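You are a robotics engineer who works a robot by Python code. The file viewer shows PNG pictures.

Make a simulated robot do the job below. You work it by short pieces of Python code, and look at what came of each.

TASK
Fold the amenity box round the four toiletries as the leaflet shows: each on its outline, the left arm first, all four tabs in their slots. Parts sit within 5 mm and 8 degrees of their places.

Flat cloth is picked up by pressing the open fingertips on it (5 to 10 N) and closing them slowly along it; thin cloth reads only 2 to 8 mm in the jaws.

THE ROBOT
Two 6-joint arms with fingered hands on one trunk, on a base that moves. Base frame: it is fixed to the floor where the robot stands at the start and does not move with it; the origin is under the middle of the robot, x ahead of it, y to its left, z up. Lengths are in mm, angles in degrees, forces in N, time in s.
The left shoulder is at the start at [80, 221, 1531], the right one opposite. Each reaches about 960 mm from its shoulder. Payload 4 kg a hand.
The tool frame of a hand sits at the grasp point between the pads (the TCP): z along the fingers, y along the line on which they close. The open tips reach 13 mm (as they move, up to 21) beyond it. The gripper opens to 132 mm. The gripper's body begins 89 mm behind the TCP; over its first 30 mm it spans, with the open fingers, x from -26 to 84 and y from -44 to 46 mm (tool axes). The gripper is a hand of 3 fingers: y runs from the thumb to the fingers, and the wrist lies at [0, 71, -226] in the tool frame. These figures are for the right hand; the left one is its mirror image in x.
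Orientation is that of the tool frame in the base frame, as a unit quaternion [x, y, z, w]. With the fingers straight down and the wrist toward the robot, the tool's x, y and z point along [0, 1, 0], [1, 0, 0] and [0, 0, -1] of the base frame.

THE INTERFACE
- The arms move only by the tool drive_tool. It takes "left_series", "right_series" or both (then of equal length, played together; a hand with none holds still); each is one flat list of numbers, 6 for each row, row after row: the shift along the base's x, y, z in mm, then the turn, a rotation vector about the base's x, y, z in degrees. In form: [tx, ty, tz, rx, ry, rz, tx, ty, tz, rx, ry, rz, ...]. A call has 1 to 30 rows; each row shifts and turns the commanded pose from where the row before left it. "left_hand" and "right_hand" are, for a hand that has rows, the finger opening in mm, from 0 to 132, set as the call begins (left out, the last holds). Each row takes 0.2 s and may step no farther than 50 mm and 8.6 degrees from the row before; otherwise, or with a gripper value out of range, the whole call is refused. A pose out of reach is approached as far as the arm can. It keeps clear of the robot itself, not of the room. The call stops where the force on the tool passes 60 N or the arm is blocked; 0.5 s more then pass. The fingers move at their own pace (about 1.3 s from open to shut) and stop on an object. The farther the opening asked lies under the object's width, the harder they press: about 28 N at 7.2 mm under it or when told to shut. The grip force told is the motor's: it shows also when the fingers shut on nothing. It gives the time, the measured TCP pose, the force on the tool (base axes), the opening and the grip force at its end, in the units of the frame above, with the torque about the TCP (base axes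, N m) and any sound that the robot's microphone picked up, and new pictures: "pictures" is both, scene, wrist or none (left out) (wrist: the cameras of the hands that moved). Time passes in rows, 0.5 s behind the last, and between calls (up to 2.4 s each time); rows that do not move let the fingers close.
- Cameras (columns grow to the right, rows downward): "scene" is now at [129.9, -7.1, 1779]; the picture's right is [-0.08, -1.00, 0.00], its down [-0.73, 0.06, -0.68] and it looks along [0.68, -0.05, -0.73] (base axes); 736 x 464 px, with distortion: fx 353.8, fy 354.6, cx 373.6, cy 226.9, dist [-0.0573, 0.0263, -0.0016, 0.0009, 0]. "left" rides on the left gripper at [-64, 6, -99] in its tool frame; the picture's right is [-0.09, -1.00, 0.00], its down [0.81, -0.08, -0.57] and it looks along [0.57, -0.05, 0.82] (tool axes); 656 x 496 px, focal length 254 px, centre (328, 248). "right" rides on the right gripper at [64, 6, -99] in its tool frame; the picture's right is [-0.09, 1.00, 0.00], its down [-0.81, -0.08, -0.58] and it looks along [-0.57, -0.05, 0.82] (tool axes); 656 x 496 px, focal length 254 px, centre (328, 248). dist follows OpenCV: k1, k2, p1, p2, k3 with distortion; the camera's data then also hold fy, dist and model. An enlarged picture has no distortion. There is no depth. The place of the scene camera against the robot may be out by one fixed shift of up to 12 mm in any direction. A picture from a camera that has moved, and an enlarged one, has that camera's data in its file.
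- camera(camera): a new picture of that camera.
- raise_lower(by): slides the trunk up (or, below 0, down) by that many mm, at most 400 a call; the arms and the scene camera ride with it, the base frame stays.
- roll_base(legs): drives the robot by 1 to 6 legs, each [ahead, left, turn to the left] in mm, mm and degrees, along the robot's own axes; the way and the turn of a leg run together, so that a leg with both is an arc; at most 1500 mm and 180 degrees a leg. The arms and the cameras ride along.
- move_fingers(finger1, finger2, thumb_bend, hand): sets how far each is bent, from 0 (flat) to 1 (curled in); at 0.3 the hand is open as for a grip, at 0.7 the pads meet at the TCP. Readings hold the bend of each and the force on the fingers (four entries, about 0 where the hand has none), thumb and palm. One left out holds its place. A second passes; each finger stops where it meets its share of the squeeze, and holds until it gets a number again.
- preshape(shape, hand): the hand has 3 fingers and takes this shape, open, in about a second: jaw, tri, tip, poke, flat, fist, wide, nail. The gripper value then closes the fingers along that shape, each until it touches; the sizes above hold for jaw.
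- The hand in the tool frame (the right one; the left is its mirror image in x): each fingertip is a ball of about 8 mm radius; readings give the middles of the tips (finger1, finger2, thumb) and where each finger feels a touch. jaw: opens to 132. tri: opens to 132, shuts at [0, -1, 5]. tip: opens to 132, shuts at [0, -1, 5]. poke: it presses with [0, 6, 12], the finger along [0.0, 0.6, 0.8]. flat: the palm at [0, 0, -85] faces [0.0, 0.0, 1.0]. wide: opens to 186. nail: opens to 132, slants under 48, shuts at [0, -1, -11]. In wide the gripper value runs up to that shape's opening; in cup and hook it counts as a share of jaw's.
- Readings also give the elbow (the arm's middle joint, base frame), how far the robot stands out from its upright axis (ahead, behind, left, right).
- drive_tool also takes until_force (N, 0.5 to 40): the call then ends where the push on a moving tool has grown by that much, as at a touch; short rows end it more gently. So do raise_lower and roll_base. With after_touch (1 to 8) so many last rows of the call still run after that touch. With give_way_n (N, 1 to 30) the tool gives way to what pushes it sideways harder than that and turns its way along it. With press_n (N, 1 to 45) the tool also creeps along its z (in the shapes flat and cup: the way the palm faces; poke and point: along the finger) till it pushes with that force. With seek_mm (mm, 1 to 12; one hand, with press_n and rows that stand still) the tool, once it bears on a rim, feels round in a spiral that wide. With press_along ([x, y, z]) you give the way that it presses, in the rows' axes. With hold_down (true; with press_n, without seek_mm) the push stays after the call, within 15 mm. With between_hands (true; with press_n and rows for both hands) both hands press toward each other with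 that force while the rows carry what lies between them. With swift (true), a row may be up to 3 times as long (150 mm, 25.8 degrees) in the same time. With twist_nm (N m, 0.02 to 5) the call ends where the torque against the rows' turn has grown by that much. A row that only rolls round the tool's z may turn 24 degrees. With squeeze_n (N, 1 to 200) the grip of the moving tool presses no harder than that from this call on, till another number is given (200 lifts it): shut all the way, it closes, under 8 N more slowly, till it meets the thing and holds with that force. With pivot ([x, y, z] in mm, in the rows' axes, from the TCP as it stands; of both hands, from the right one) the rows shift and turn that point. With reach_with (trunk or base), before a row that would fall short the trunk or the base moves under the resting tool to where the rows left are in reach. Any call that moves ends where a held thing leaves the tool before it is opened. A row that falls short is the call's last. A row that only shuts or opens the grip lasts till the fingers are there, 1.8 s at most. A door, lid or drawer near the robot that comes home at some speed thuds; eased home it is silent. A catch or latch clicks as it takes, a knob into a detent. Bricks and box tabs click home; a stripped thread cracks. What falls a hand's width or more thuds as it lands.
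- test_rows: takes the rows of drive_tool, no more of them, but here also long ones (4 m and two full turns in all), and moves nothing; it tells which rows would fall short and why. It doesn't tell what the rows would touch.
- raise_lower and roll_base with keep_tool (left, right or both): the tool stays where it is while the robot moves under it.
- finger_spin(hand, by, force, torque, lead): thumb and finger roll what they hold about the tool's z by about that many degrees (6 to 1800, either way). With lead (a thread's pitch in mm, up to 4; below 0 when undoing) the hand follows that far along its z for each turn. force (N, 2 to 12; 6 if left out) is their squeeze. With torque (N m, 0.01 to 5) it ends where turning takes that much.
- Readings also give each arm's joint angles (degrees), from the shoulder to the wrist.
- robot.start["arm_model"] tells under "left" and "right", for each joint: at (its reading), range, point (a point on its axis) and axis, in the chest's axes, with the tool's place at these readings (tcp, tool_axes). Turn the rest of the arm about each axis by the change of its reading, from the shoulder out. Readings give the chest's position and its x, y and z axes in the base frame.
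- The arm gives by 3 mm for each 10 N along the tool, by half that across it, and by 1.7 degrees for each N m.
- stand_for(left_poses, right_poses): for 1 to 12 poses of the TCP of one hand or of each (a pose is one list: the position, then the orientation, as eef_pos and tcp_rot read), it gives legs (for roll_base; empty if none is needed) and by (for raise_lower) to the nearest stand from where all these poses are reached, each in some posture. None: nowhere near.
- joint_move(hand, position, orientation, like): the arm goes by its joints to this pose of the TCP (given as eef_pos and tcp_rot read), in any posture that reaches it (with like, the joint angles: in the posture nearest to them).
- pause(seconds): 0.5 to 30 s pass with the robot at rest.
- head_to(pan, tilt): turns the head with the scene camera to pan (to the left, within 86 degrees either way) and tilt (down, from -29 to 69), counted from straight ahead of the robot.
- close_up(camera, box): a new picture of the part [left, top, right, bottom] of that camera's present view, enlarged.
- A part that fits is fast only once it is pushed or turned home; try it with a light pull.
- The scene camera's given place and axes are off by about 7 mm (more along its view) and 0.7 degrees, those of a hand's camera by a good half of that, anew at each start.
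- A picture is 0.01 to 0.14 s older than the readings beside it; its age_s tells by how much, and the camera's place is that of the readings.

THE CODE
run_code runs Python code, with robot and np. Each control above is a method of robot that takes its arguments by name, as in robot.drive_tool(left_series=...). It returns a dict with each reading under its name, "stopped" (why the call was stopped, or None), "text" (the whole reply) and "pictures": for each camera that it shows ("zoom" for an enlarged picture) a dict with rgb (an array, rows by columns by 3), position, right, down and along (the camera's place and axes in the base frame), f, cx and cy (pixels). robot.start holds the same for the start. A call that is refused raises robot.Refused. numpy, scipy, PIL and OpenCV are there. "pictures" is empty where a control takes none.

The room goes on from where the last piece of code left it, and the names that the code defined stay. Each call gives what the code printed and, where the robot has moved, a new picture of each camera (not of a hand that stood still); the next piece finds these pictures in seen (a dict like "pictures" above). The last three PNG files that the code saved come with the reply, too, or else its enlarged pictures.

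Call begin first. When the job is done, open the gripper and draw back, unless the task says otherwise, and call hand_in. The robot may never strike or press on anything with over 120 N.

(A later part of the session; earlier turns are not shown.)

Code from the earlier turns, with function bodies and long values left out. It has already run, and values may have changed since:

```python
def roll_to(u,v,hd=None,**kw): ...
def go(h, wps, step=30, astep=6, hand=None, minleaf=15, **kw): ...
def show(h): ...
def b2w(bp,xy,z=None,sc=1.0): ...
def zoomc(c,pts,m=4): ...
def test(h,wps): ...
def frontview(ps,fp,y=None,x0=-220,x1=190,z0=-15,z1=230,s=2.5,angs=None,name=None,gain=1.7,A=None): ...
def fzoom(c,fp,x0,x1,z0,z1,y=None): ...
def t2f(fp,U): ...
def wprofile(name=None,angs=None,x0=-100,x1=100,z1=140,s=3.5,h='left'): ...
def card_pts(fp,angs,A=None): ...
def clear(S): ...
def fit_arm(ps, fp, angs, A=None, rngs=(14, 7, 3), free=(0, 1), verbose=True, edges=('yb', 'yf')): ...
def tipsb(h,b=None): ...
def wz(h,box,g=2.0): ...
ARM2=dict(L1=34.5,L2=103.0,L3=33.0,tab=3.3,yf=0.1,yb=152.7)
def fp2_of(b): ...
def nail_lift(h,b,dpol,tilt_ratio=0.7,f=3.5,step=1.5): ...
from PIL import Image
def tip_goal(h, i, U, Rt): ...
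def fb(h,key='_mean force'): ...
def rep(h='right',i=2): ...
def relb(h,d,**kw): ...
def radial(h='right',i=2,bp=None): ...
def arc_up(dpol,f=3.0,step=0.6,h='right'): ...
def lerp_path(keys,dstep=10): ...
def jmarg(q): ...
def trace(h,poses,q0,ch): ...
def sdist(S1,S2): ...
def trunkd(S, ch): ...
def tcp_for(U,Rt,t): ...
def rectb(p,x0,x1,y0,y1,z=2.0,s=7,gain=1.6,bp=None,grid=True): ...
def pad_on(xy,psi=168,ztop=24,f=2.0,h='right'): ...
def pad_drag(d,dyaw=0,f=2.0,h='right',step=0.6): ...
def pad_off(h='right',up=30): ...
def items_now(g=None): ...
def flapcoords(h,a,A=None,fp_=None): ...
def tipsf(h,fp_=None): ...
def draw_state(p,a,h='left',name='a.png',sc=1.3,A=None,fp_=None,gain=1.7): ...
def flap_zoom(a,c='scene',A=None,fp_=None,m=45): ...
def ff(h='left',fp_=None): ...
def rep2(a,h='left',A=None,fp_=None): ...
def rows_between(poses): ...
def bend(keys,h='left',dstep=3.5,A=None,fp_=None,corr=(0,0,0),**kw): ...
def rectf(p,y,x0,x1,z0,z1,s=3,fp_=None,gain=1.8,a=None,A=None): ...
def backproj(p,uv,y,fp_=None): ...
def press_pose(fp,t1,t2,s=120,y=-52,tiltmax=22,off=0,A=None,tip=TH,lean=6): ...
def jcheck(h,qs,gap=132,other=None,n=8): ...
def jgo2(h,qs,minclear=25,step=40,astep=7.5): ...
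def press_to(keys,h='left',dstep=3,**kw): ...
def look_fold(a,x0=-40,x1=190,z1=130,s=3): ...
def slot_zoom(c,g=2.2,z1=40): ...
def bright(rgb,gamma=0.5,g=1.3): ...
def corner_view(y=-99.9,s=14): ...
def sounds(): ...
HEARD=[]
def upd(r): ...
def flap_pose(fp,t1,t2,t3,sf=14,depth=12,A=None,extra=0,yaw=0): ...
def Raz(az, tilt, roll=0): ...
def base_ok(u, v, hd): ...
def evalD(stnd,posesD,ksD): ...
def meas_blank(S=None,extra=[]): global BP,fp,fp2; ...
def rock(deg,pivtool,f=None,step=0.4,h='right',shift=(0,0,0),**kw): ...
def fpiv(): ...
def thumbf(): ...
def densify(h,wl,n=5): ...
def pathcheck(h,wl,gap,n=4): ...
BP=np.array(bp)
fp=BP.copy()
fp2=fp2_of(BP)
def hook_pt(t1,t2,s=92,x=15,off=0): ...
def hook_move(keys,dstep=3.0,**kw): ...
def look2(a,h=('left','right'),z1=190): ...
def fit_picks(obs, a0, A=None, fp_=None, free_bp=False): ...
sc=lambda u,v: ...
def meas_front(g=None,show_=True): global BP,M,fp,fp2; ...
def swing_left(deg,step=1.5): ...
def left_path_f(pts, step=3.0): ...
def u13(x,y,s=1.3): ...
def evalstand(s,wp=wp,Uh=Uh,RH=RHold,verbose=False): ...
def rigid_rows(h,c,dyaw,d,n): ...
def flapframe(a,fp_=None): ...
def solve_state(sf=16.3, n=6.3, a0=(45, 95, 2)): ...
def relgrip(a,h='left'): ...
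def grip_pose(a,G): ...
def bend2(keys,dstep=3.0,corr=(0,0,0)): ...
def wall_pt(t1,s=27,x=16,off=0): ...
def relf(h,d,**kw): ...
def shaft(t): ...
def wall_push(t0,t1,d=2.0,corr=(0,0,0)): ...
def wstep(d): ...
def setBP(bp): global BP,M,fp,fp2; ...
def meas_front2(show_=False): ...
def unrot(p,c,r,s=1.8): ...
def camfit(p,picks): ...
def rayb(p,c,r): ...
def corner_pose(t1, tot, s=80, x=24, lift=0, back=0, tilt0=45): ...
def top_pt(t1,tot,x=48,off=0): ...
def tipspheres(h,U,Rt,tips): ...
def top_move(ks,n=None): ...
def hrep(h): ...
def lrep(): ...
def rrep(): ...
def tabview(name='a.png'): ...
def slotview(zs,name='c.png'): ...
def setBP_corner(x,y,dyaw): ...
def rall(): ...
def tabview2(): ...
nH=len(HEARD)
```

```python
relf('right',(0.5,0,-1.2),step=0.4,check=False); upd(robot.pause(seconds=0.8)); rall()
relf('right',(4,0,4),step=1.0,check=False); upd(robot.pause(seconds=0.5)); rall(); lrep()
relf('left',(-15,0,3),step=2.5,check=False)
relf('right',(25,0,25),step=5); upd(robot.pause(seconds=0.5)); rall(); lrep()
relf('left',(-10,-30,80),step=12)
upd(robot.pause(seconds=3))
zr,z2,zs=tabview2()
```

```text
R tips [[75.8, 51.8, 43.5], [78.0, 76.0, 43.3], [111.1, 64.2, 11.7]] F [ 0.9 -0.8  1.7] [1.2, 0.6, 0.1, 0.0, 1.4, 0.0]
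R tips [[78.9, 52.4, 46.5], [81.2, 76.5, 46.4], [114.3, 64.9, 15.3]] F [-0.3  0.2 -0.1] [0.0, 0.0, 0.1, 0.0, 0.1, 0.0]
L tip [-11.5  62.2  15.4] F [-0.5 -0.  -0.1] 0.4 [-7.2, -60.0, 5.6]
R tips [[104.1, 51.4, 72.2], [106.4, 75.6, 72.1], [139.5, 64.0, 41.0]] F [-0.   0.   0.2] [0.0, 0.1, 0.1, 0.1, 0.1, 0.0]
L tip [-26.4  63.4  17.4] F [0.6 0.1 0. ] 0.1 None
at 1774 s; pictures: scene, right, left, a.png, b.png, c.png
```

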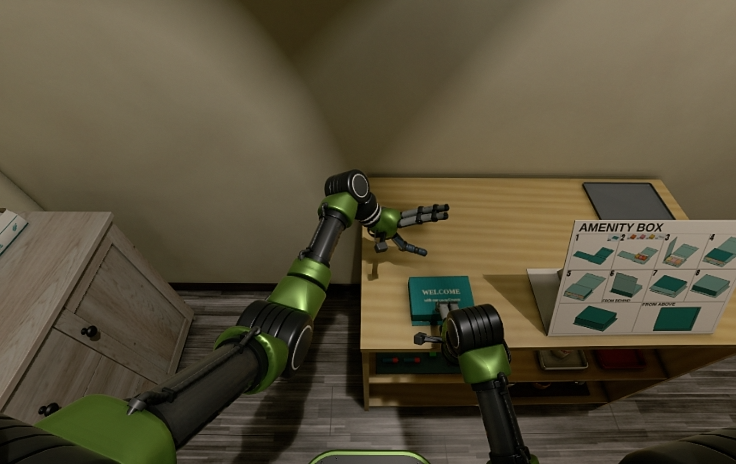

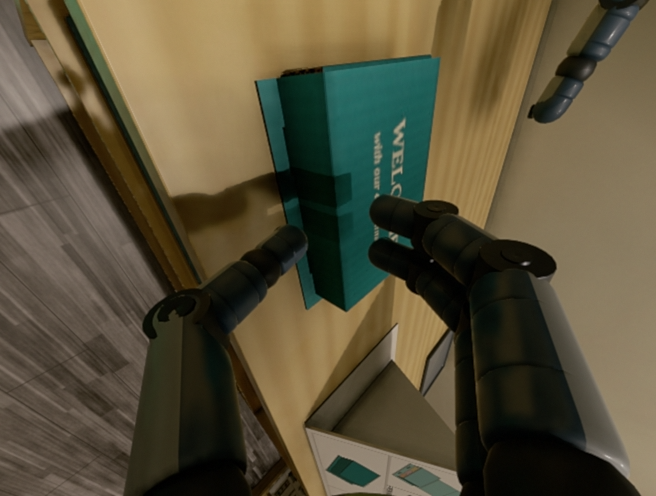

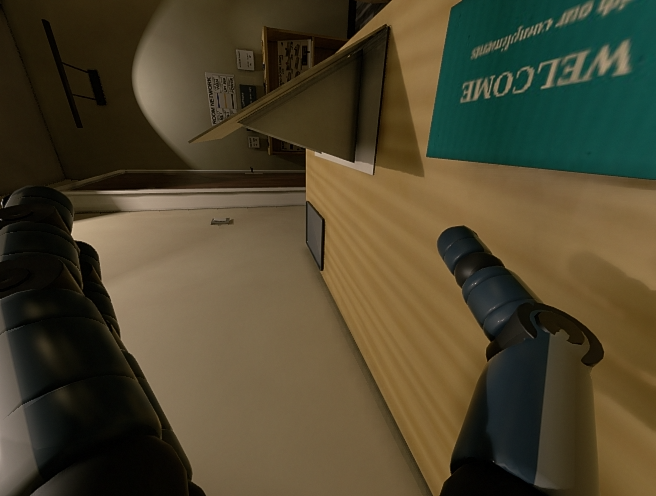

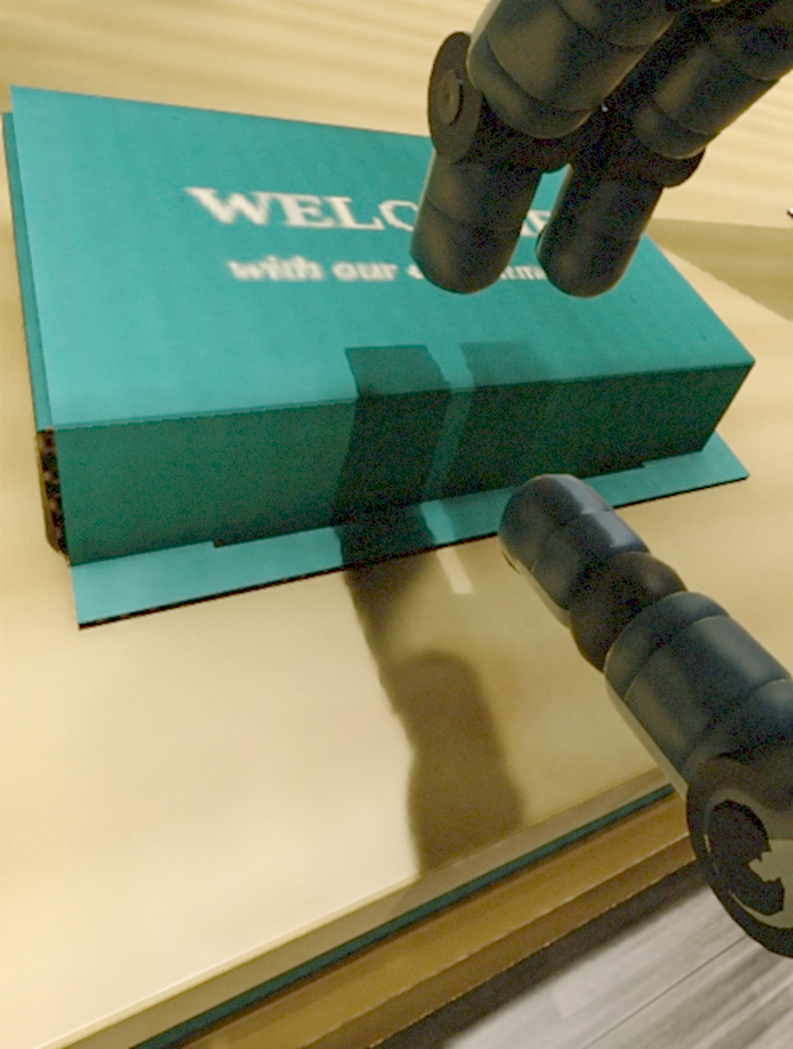

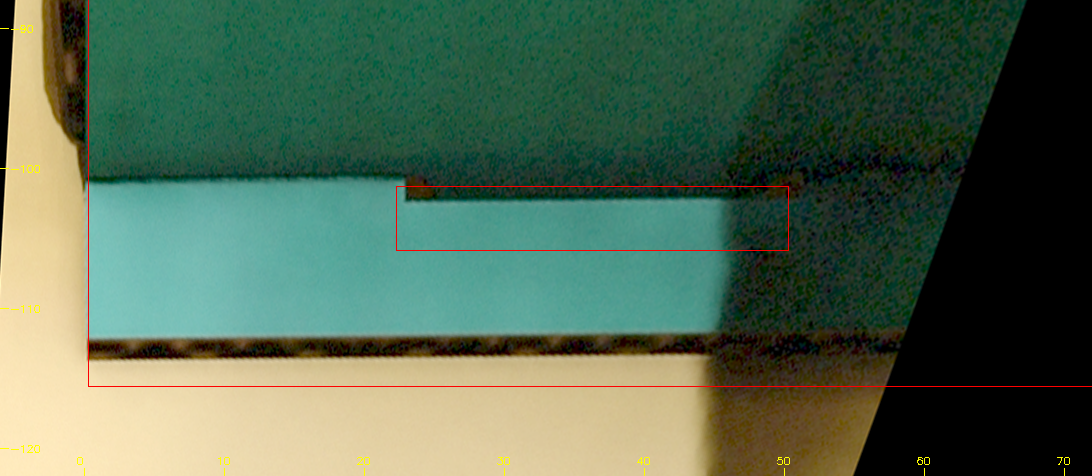

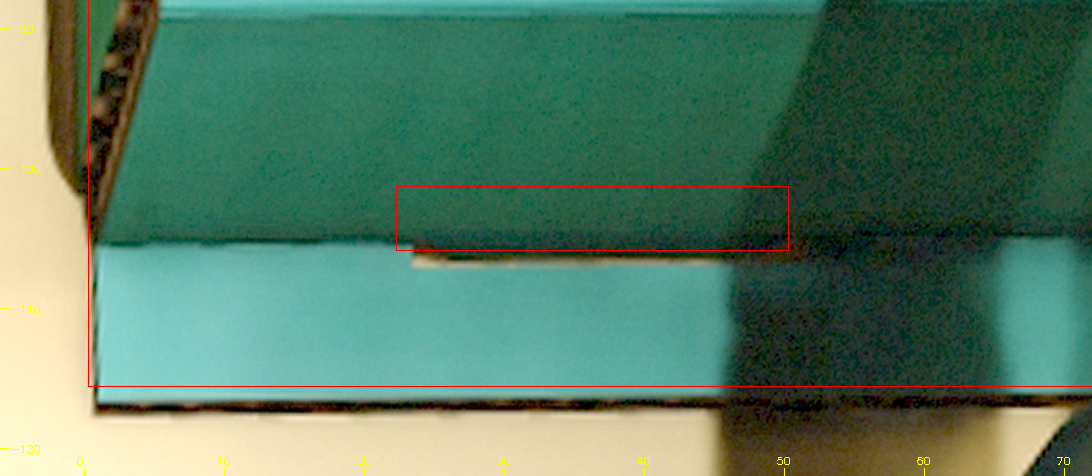

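```python
CARD=np.vstack([card_pts(fp,(90,90,90)),card_pts(fp2,(90,90,90),ARM2)])
RB=Raz(0,75)
wr=[(np.array([195,10,945.]),Raz(0,60)),(np.array([200,-10,1010.]),RB)]
wl=[(np.array([100,190,1030.]),Raz(90,75)),(np.array([-60,90,1060.]),Raz(40,75)),(np.array([-150,40,1060.]),Raz(10,75))]
pathcheck('left',wl,132,n=2); pathcheck('right',wr,132,n=2)
```

```text
[ 132.  193. 1004.] [-14.  28.   0.  74.  35. -95. -76.] m 20 {'leaf': 301, 'wall': 305, 'table': 100, 'card': 78} arm 149 tr 328
[ 100.  190. 1030.] [ -11.   24.    0.   85.   35. -100.  -70.] m 15 {'leaf': 334, 'wall': 328, 'table': 127, 'card': 113} arm 166 tr 319
[  20.  140. 1045.] [ -6.   4.   0. 116.  30. -99. -48.] m 16 {'leaf': 416, 'wall': 422, 'table': 143, 'card': 171} arm 162 tr 256
[ -60.   90. 1060.] [ -3. -13.   0. 136.  20. -94. -30.] m 11 {'leaf': 502, 'wall': 476, 'table': 176, 'card': 235} arm 178 tr 225
[-105.   65. 1060.] [ -3. -22.   0. 143.  12. -88. -18.] m 4 {'leaf': 544, 'wall': 503, 'table': 193, 'card': 266} arm 188 tr 225
False (9, 'left hand would fall short: row 9 (row 9: joint 3 at its end (1 is at the shoulder); short by 23.0 mm and 7.0 degrees; the last pose is in reach with the trunk moved by 50.0 mm; with reach_with the robot looks for a place from whi')
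[191.  24. 913.] [-13. -24.   0. 131.  -2. -95.  11.] m 16 {'leaf': 241, 'wall': 514, 'table': 41, 'card': 84} arm 127 tr 233
[195.  10. 945.] [-14. -31.   0. 136.  -5. -86.  13.] m 11 {'leaf': 247, 'wall': 538, 'table': 66, 'card': 99} arm 139 tr 233
[198.   0. 978.] [-16. -36.   0. 141.  -7. -78.  16.] m 6 {'leaf': 251, 'wall': 558, 'table': 90, 'card': 112} arm 155 tr 233
[ 200.  -10. 1010.] [-19. -41.   0. 144. -11. -70.  19.] m 3 {'leaf': 256, 'wall': 579, 'table': 115, 'card': 129} arm 173 tr 233
True (4, 'every row is in reach')
at 1774 s; pictures: scene
```

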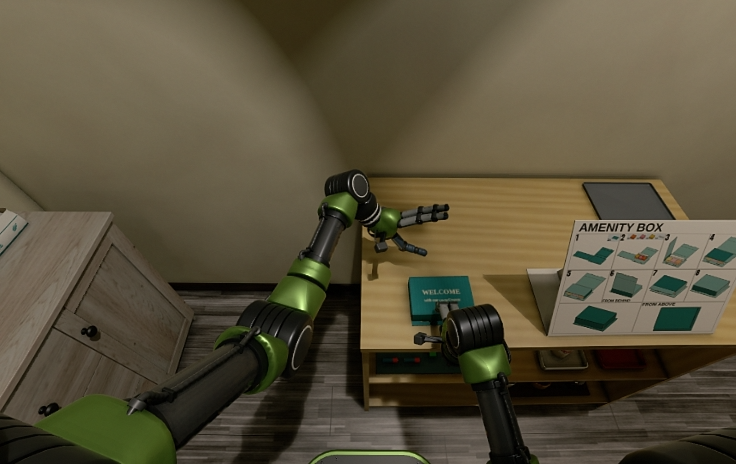

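```python
go('right',[wr[0],(np.array([197,3,985.]),Raz(0,70))],step=15)
upd(robot.drive_tool(right_series=[0]*6*6,right_hand=132))
go('left',[wl[0],(np.array([-60,110,1040.]),Raz(35,75))],step=25,hand=132)
roll_to(20,-590)
show('left');show('right')
roll_to(430,-590)
show('left');show('right')
zs=zoomc('scene',b2w(BP,[(-15,-130,0),(185,-130,0),(185,15,40),(-15,15,40)]))
Image.fromarray(bright(zs['rgb'],0.55,1.6)).resize((1104,696),Image.BICUBIC).save('a.png')
zs2=zoomc('scene',b2w(BP,[(135,-122,0),(175,-122,0),(175,5,36),(135,5,36)]))
Image.fromarray(bright(zs2['rgb'],0.5,1.8)).resize((1104,696),Image.BICUBIC).save('b.png')
```

```text
roll None [  19.8 -594.4   -0.7]
left U [ -61.13  -77.37 1038.9 ] z [0.555, 0.791, -0.257] y [0.146, 0.211, 0.966] F [ 0.02 -0.14 -0.1 ] gap 131.3 grip 0.1 stop None q [-5.0, -13.0, 0.0, 133.0, 16.0, -88.0, -25.0]
right U [ 197.8  -186.57  984.9 ] z [-0.005, 0.94, -0.341] y [-0.005, 0.341, 0.94] F [ 0.28  0.04 -0.2 ] gap 131.5 grip 0.1 stop None q [-17.0, -38.0, 0.0, 142.0, -9.0, -75.0, 16.0]
roll None [ 429.8 -583.7    0. ]
left U [ 348.22  -70.69 1038.6 ] z [0.551, 0.793, -0.259] y [0.145, 0.214, 0.966] F [-0.16  0.12 -0.1 ] gap 131.3 grip 0.1 stop None q [-5.0, -13.0, 0.0, 133.0, 16.0, -88.0, -25.0]
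right U [ 607.78 -178.09  986.4 ] z [-0.013, 0.94, -0.342] y [-0.008, 0.342, 0.94] F [-0.44 -0.42 -0.2 ] gap 131.5 grip 0.0 stop None q [-17.0, -38.0, 0.0, 142.0, -9.0, -75.0, 16.0]
at 1787 s; pictures: scene, right, left, a.png, b.png
```

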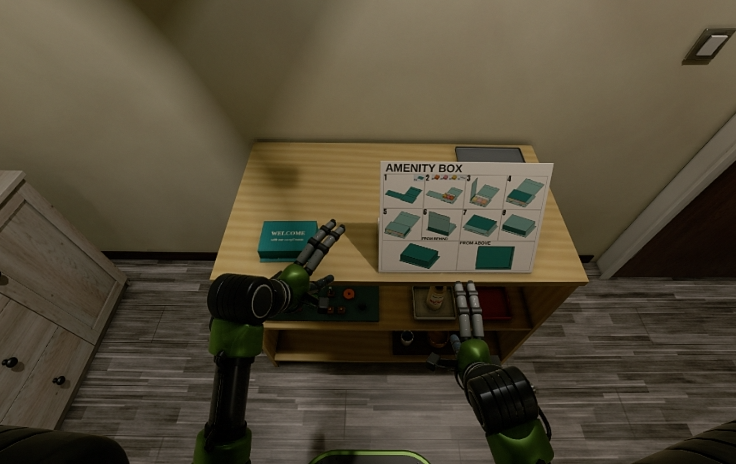

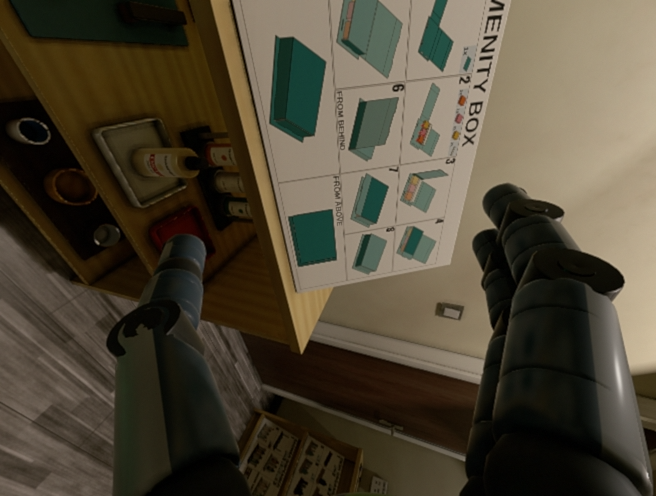

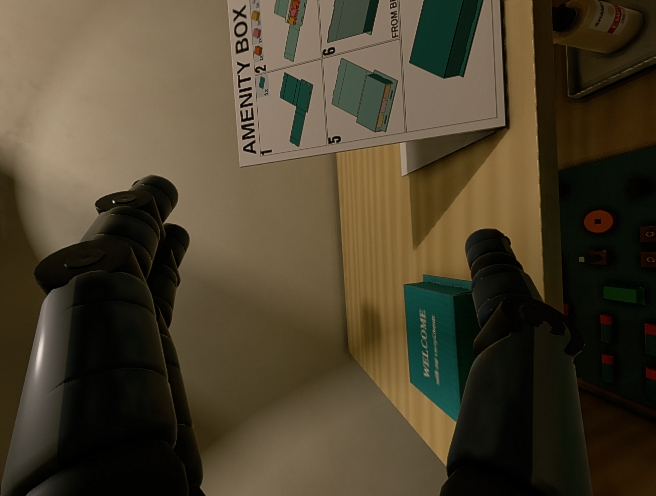

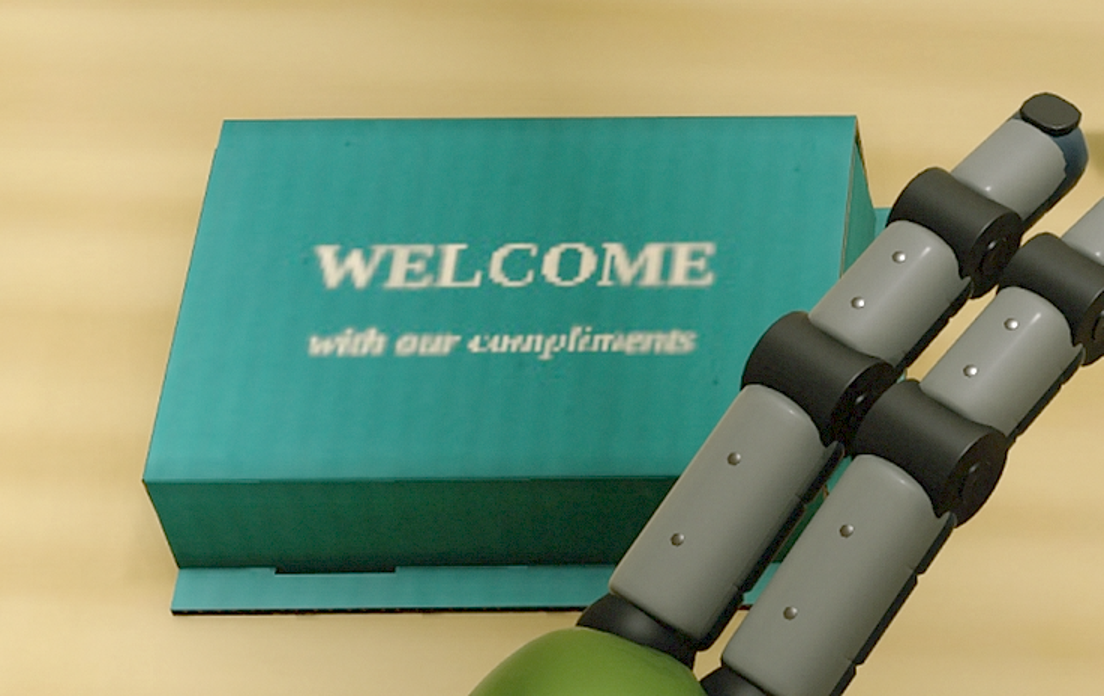

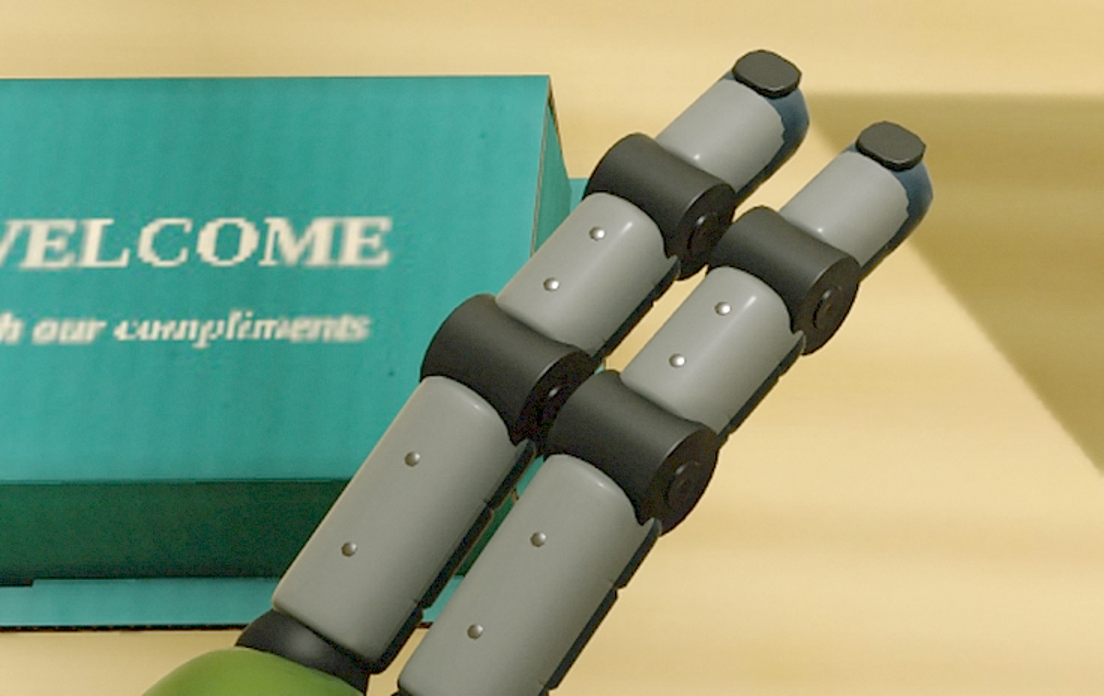

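```python
wl=[(np.array([150,-90,1010.]),Raz(-5,70))]
print(test('left',wl))
go('left',wl,step=25)
zs=zoomc('scene',b2w(BP,[(-15,-130,0),(185,-130,0),(185,15,40),(-15,15,40)]))
Image.fromarray(bright(zs['rgb'],0.55,1.6)).resize((1104,696),Image.BICUBIC).save('a.png')
zs2=zoomc('scene',b2w(BP,[(135,-122,0),(175,-122,0),(175,5,36),(135,5,36)]))
Image.fromarray(bright(zs2['rgb'],0.5,1.8)).resize((1104,696),Image.BICUBIC).save('b.png')
print(HEARD)
```

```text
(4, 'every row is in reach')
[(1760.7, 'click, click')]
at 1790 s; pictures: scene, left, a.png, b.png
```

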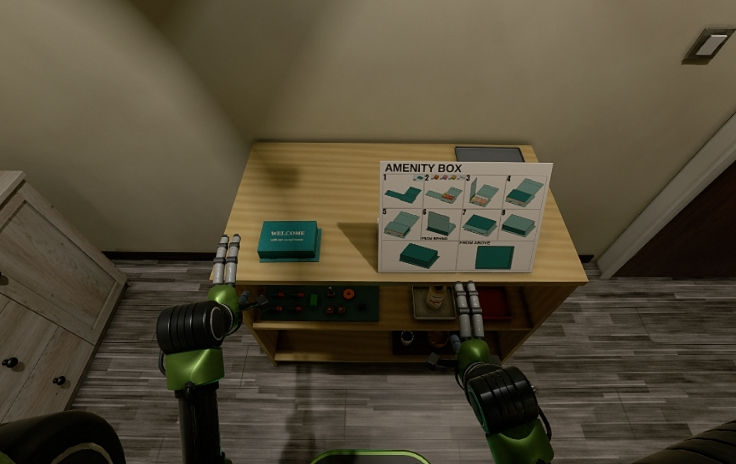

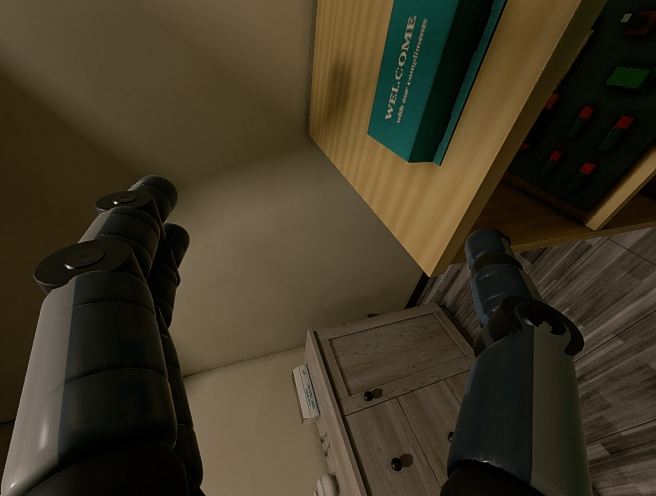

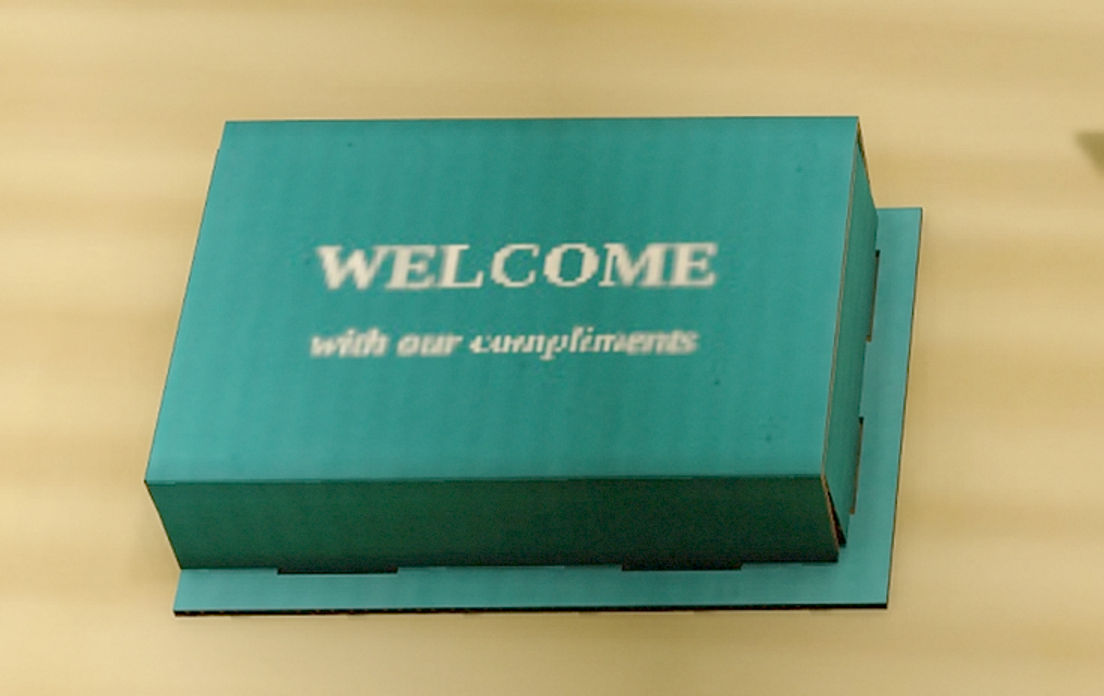

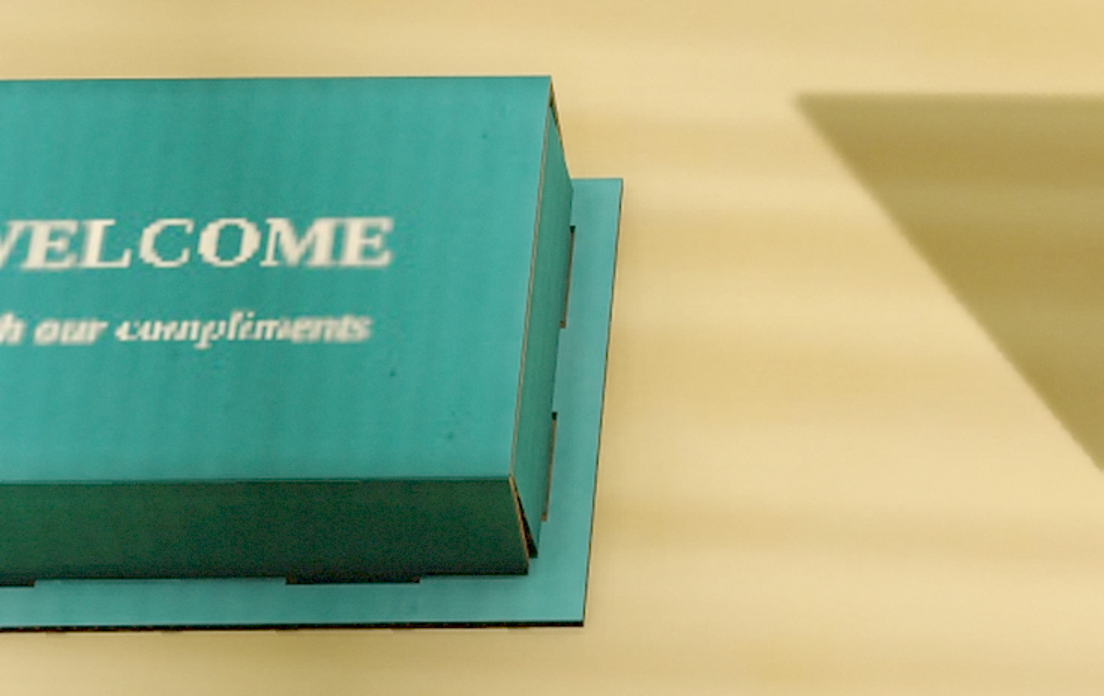

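Request:
hand_in()

```text
Handed in.
```

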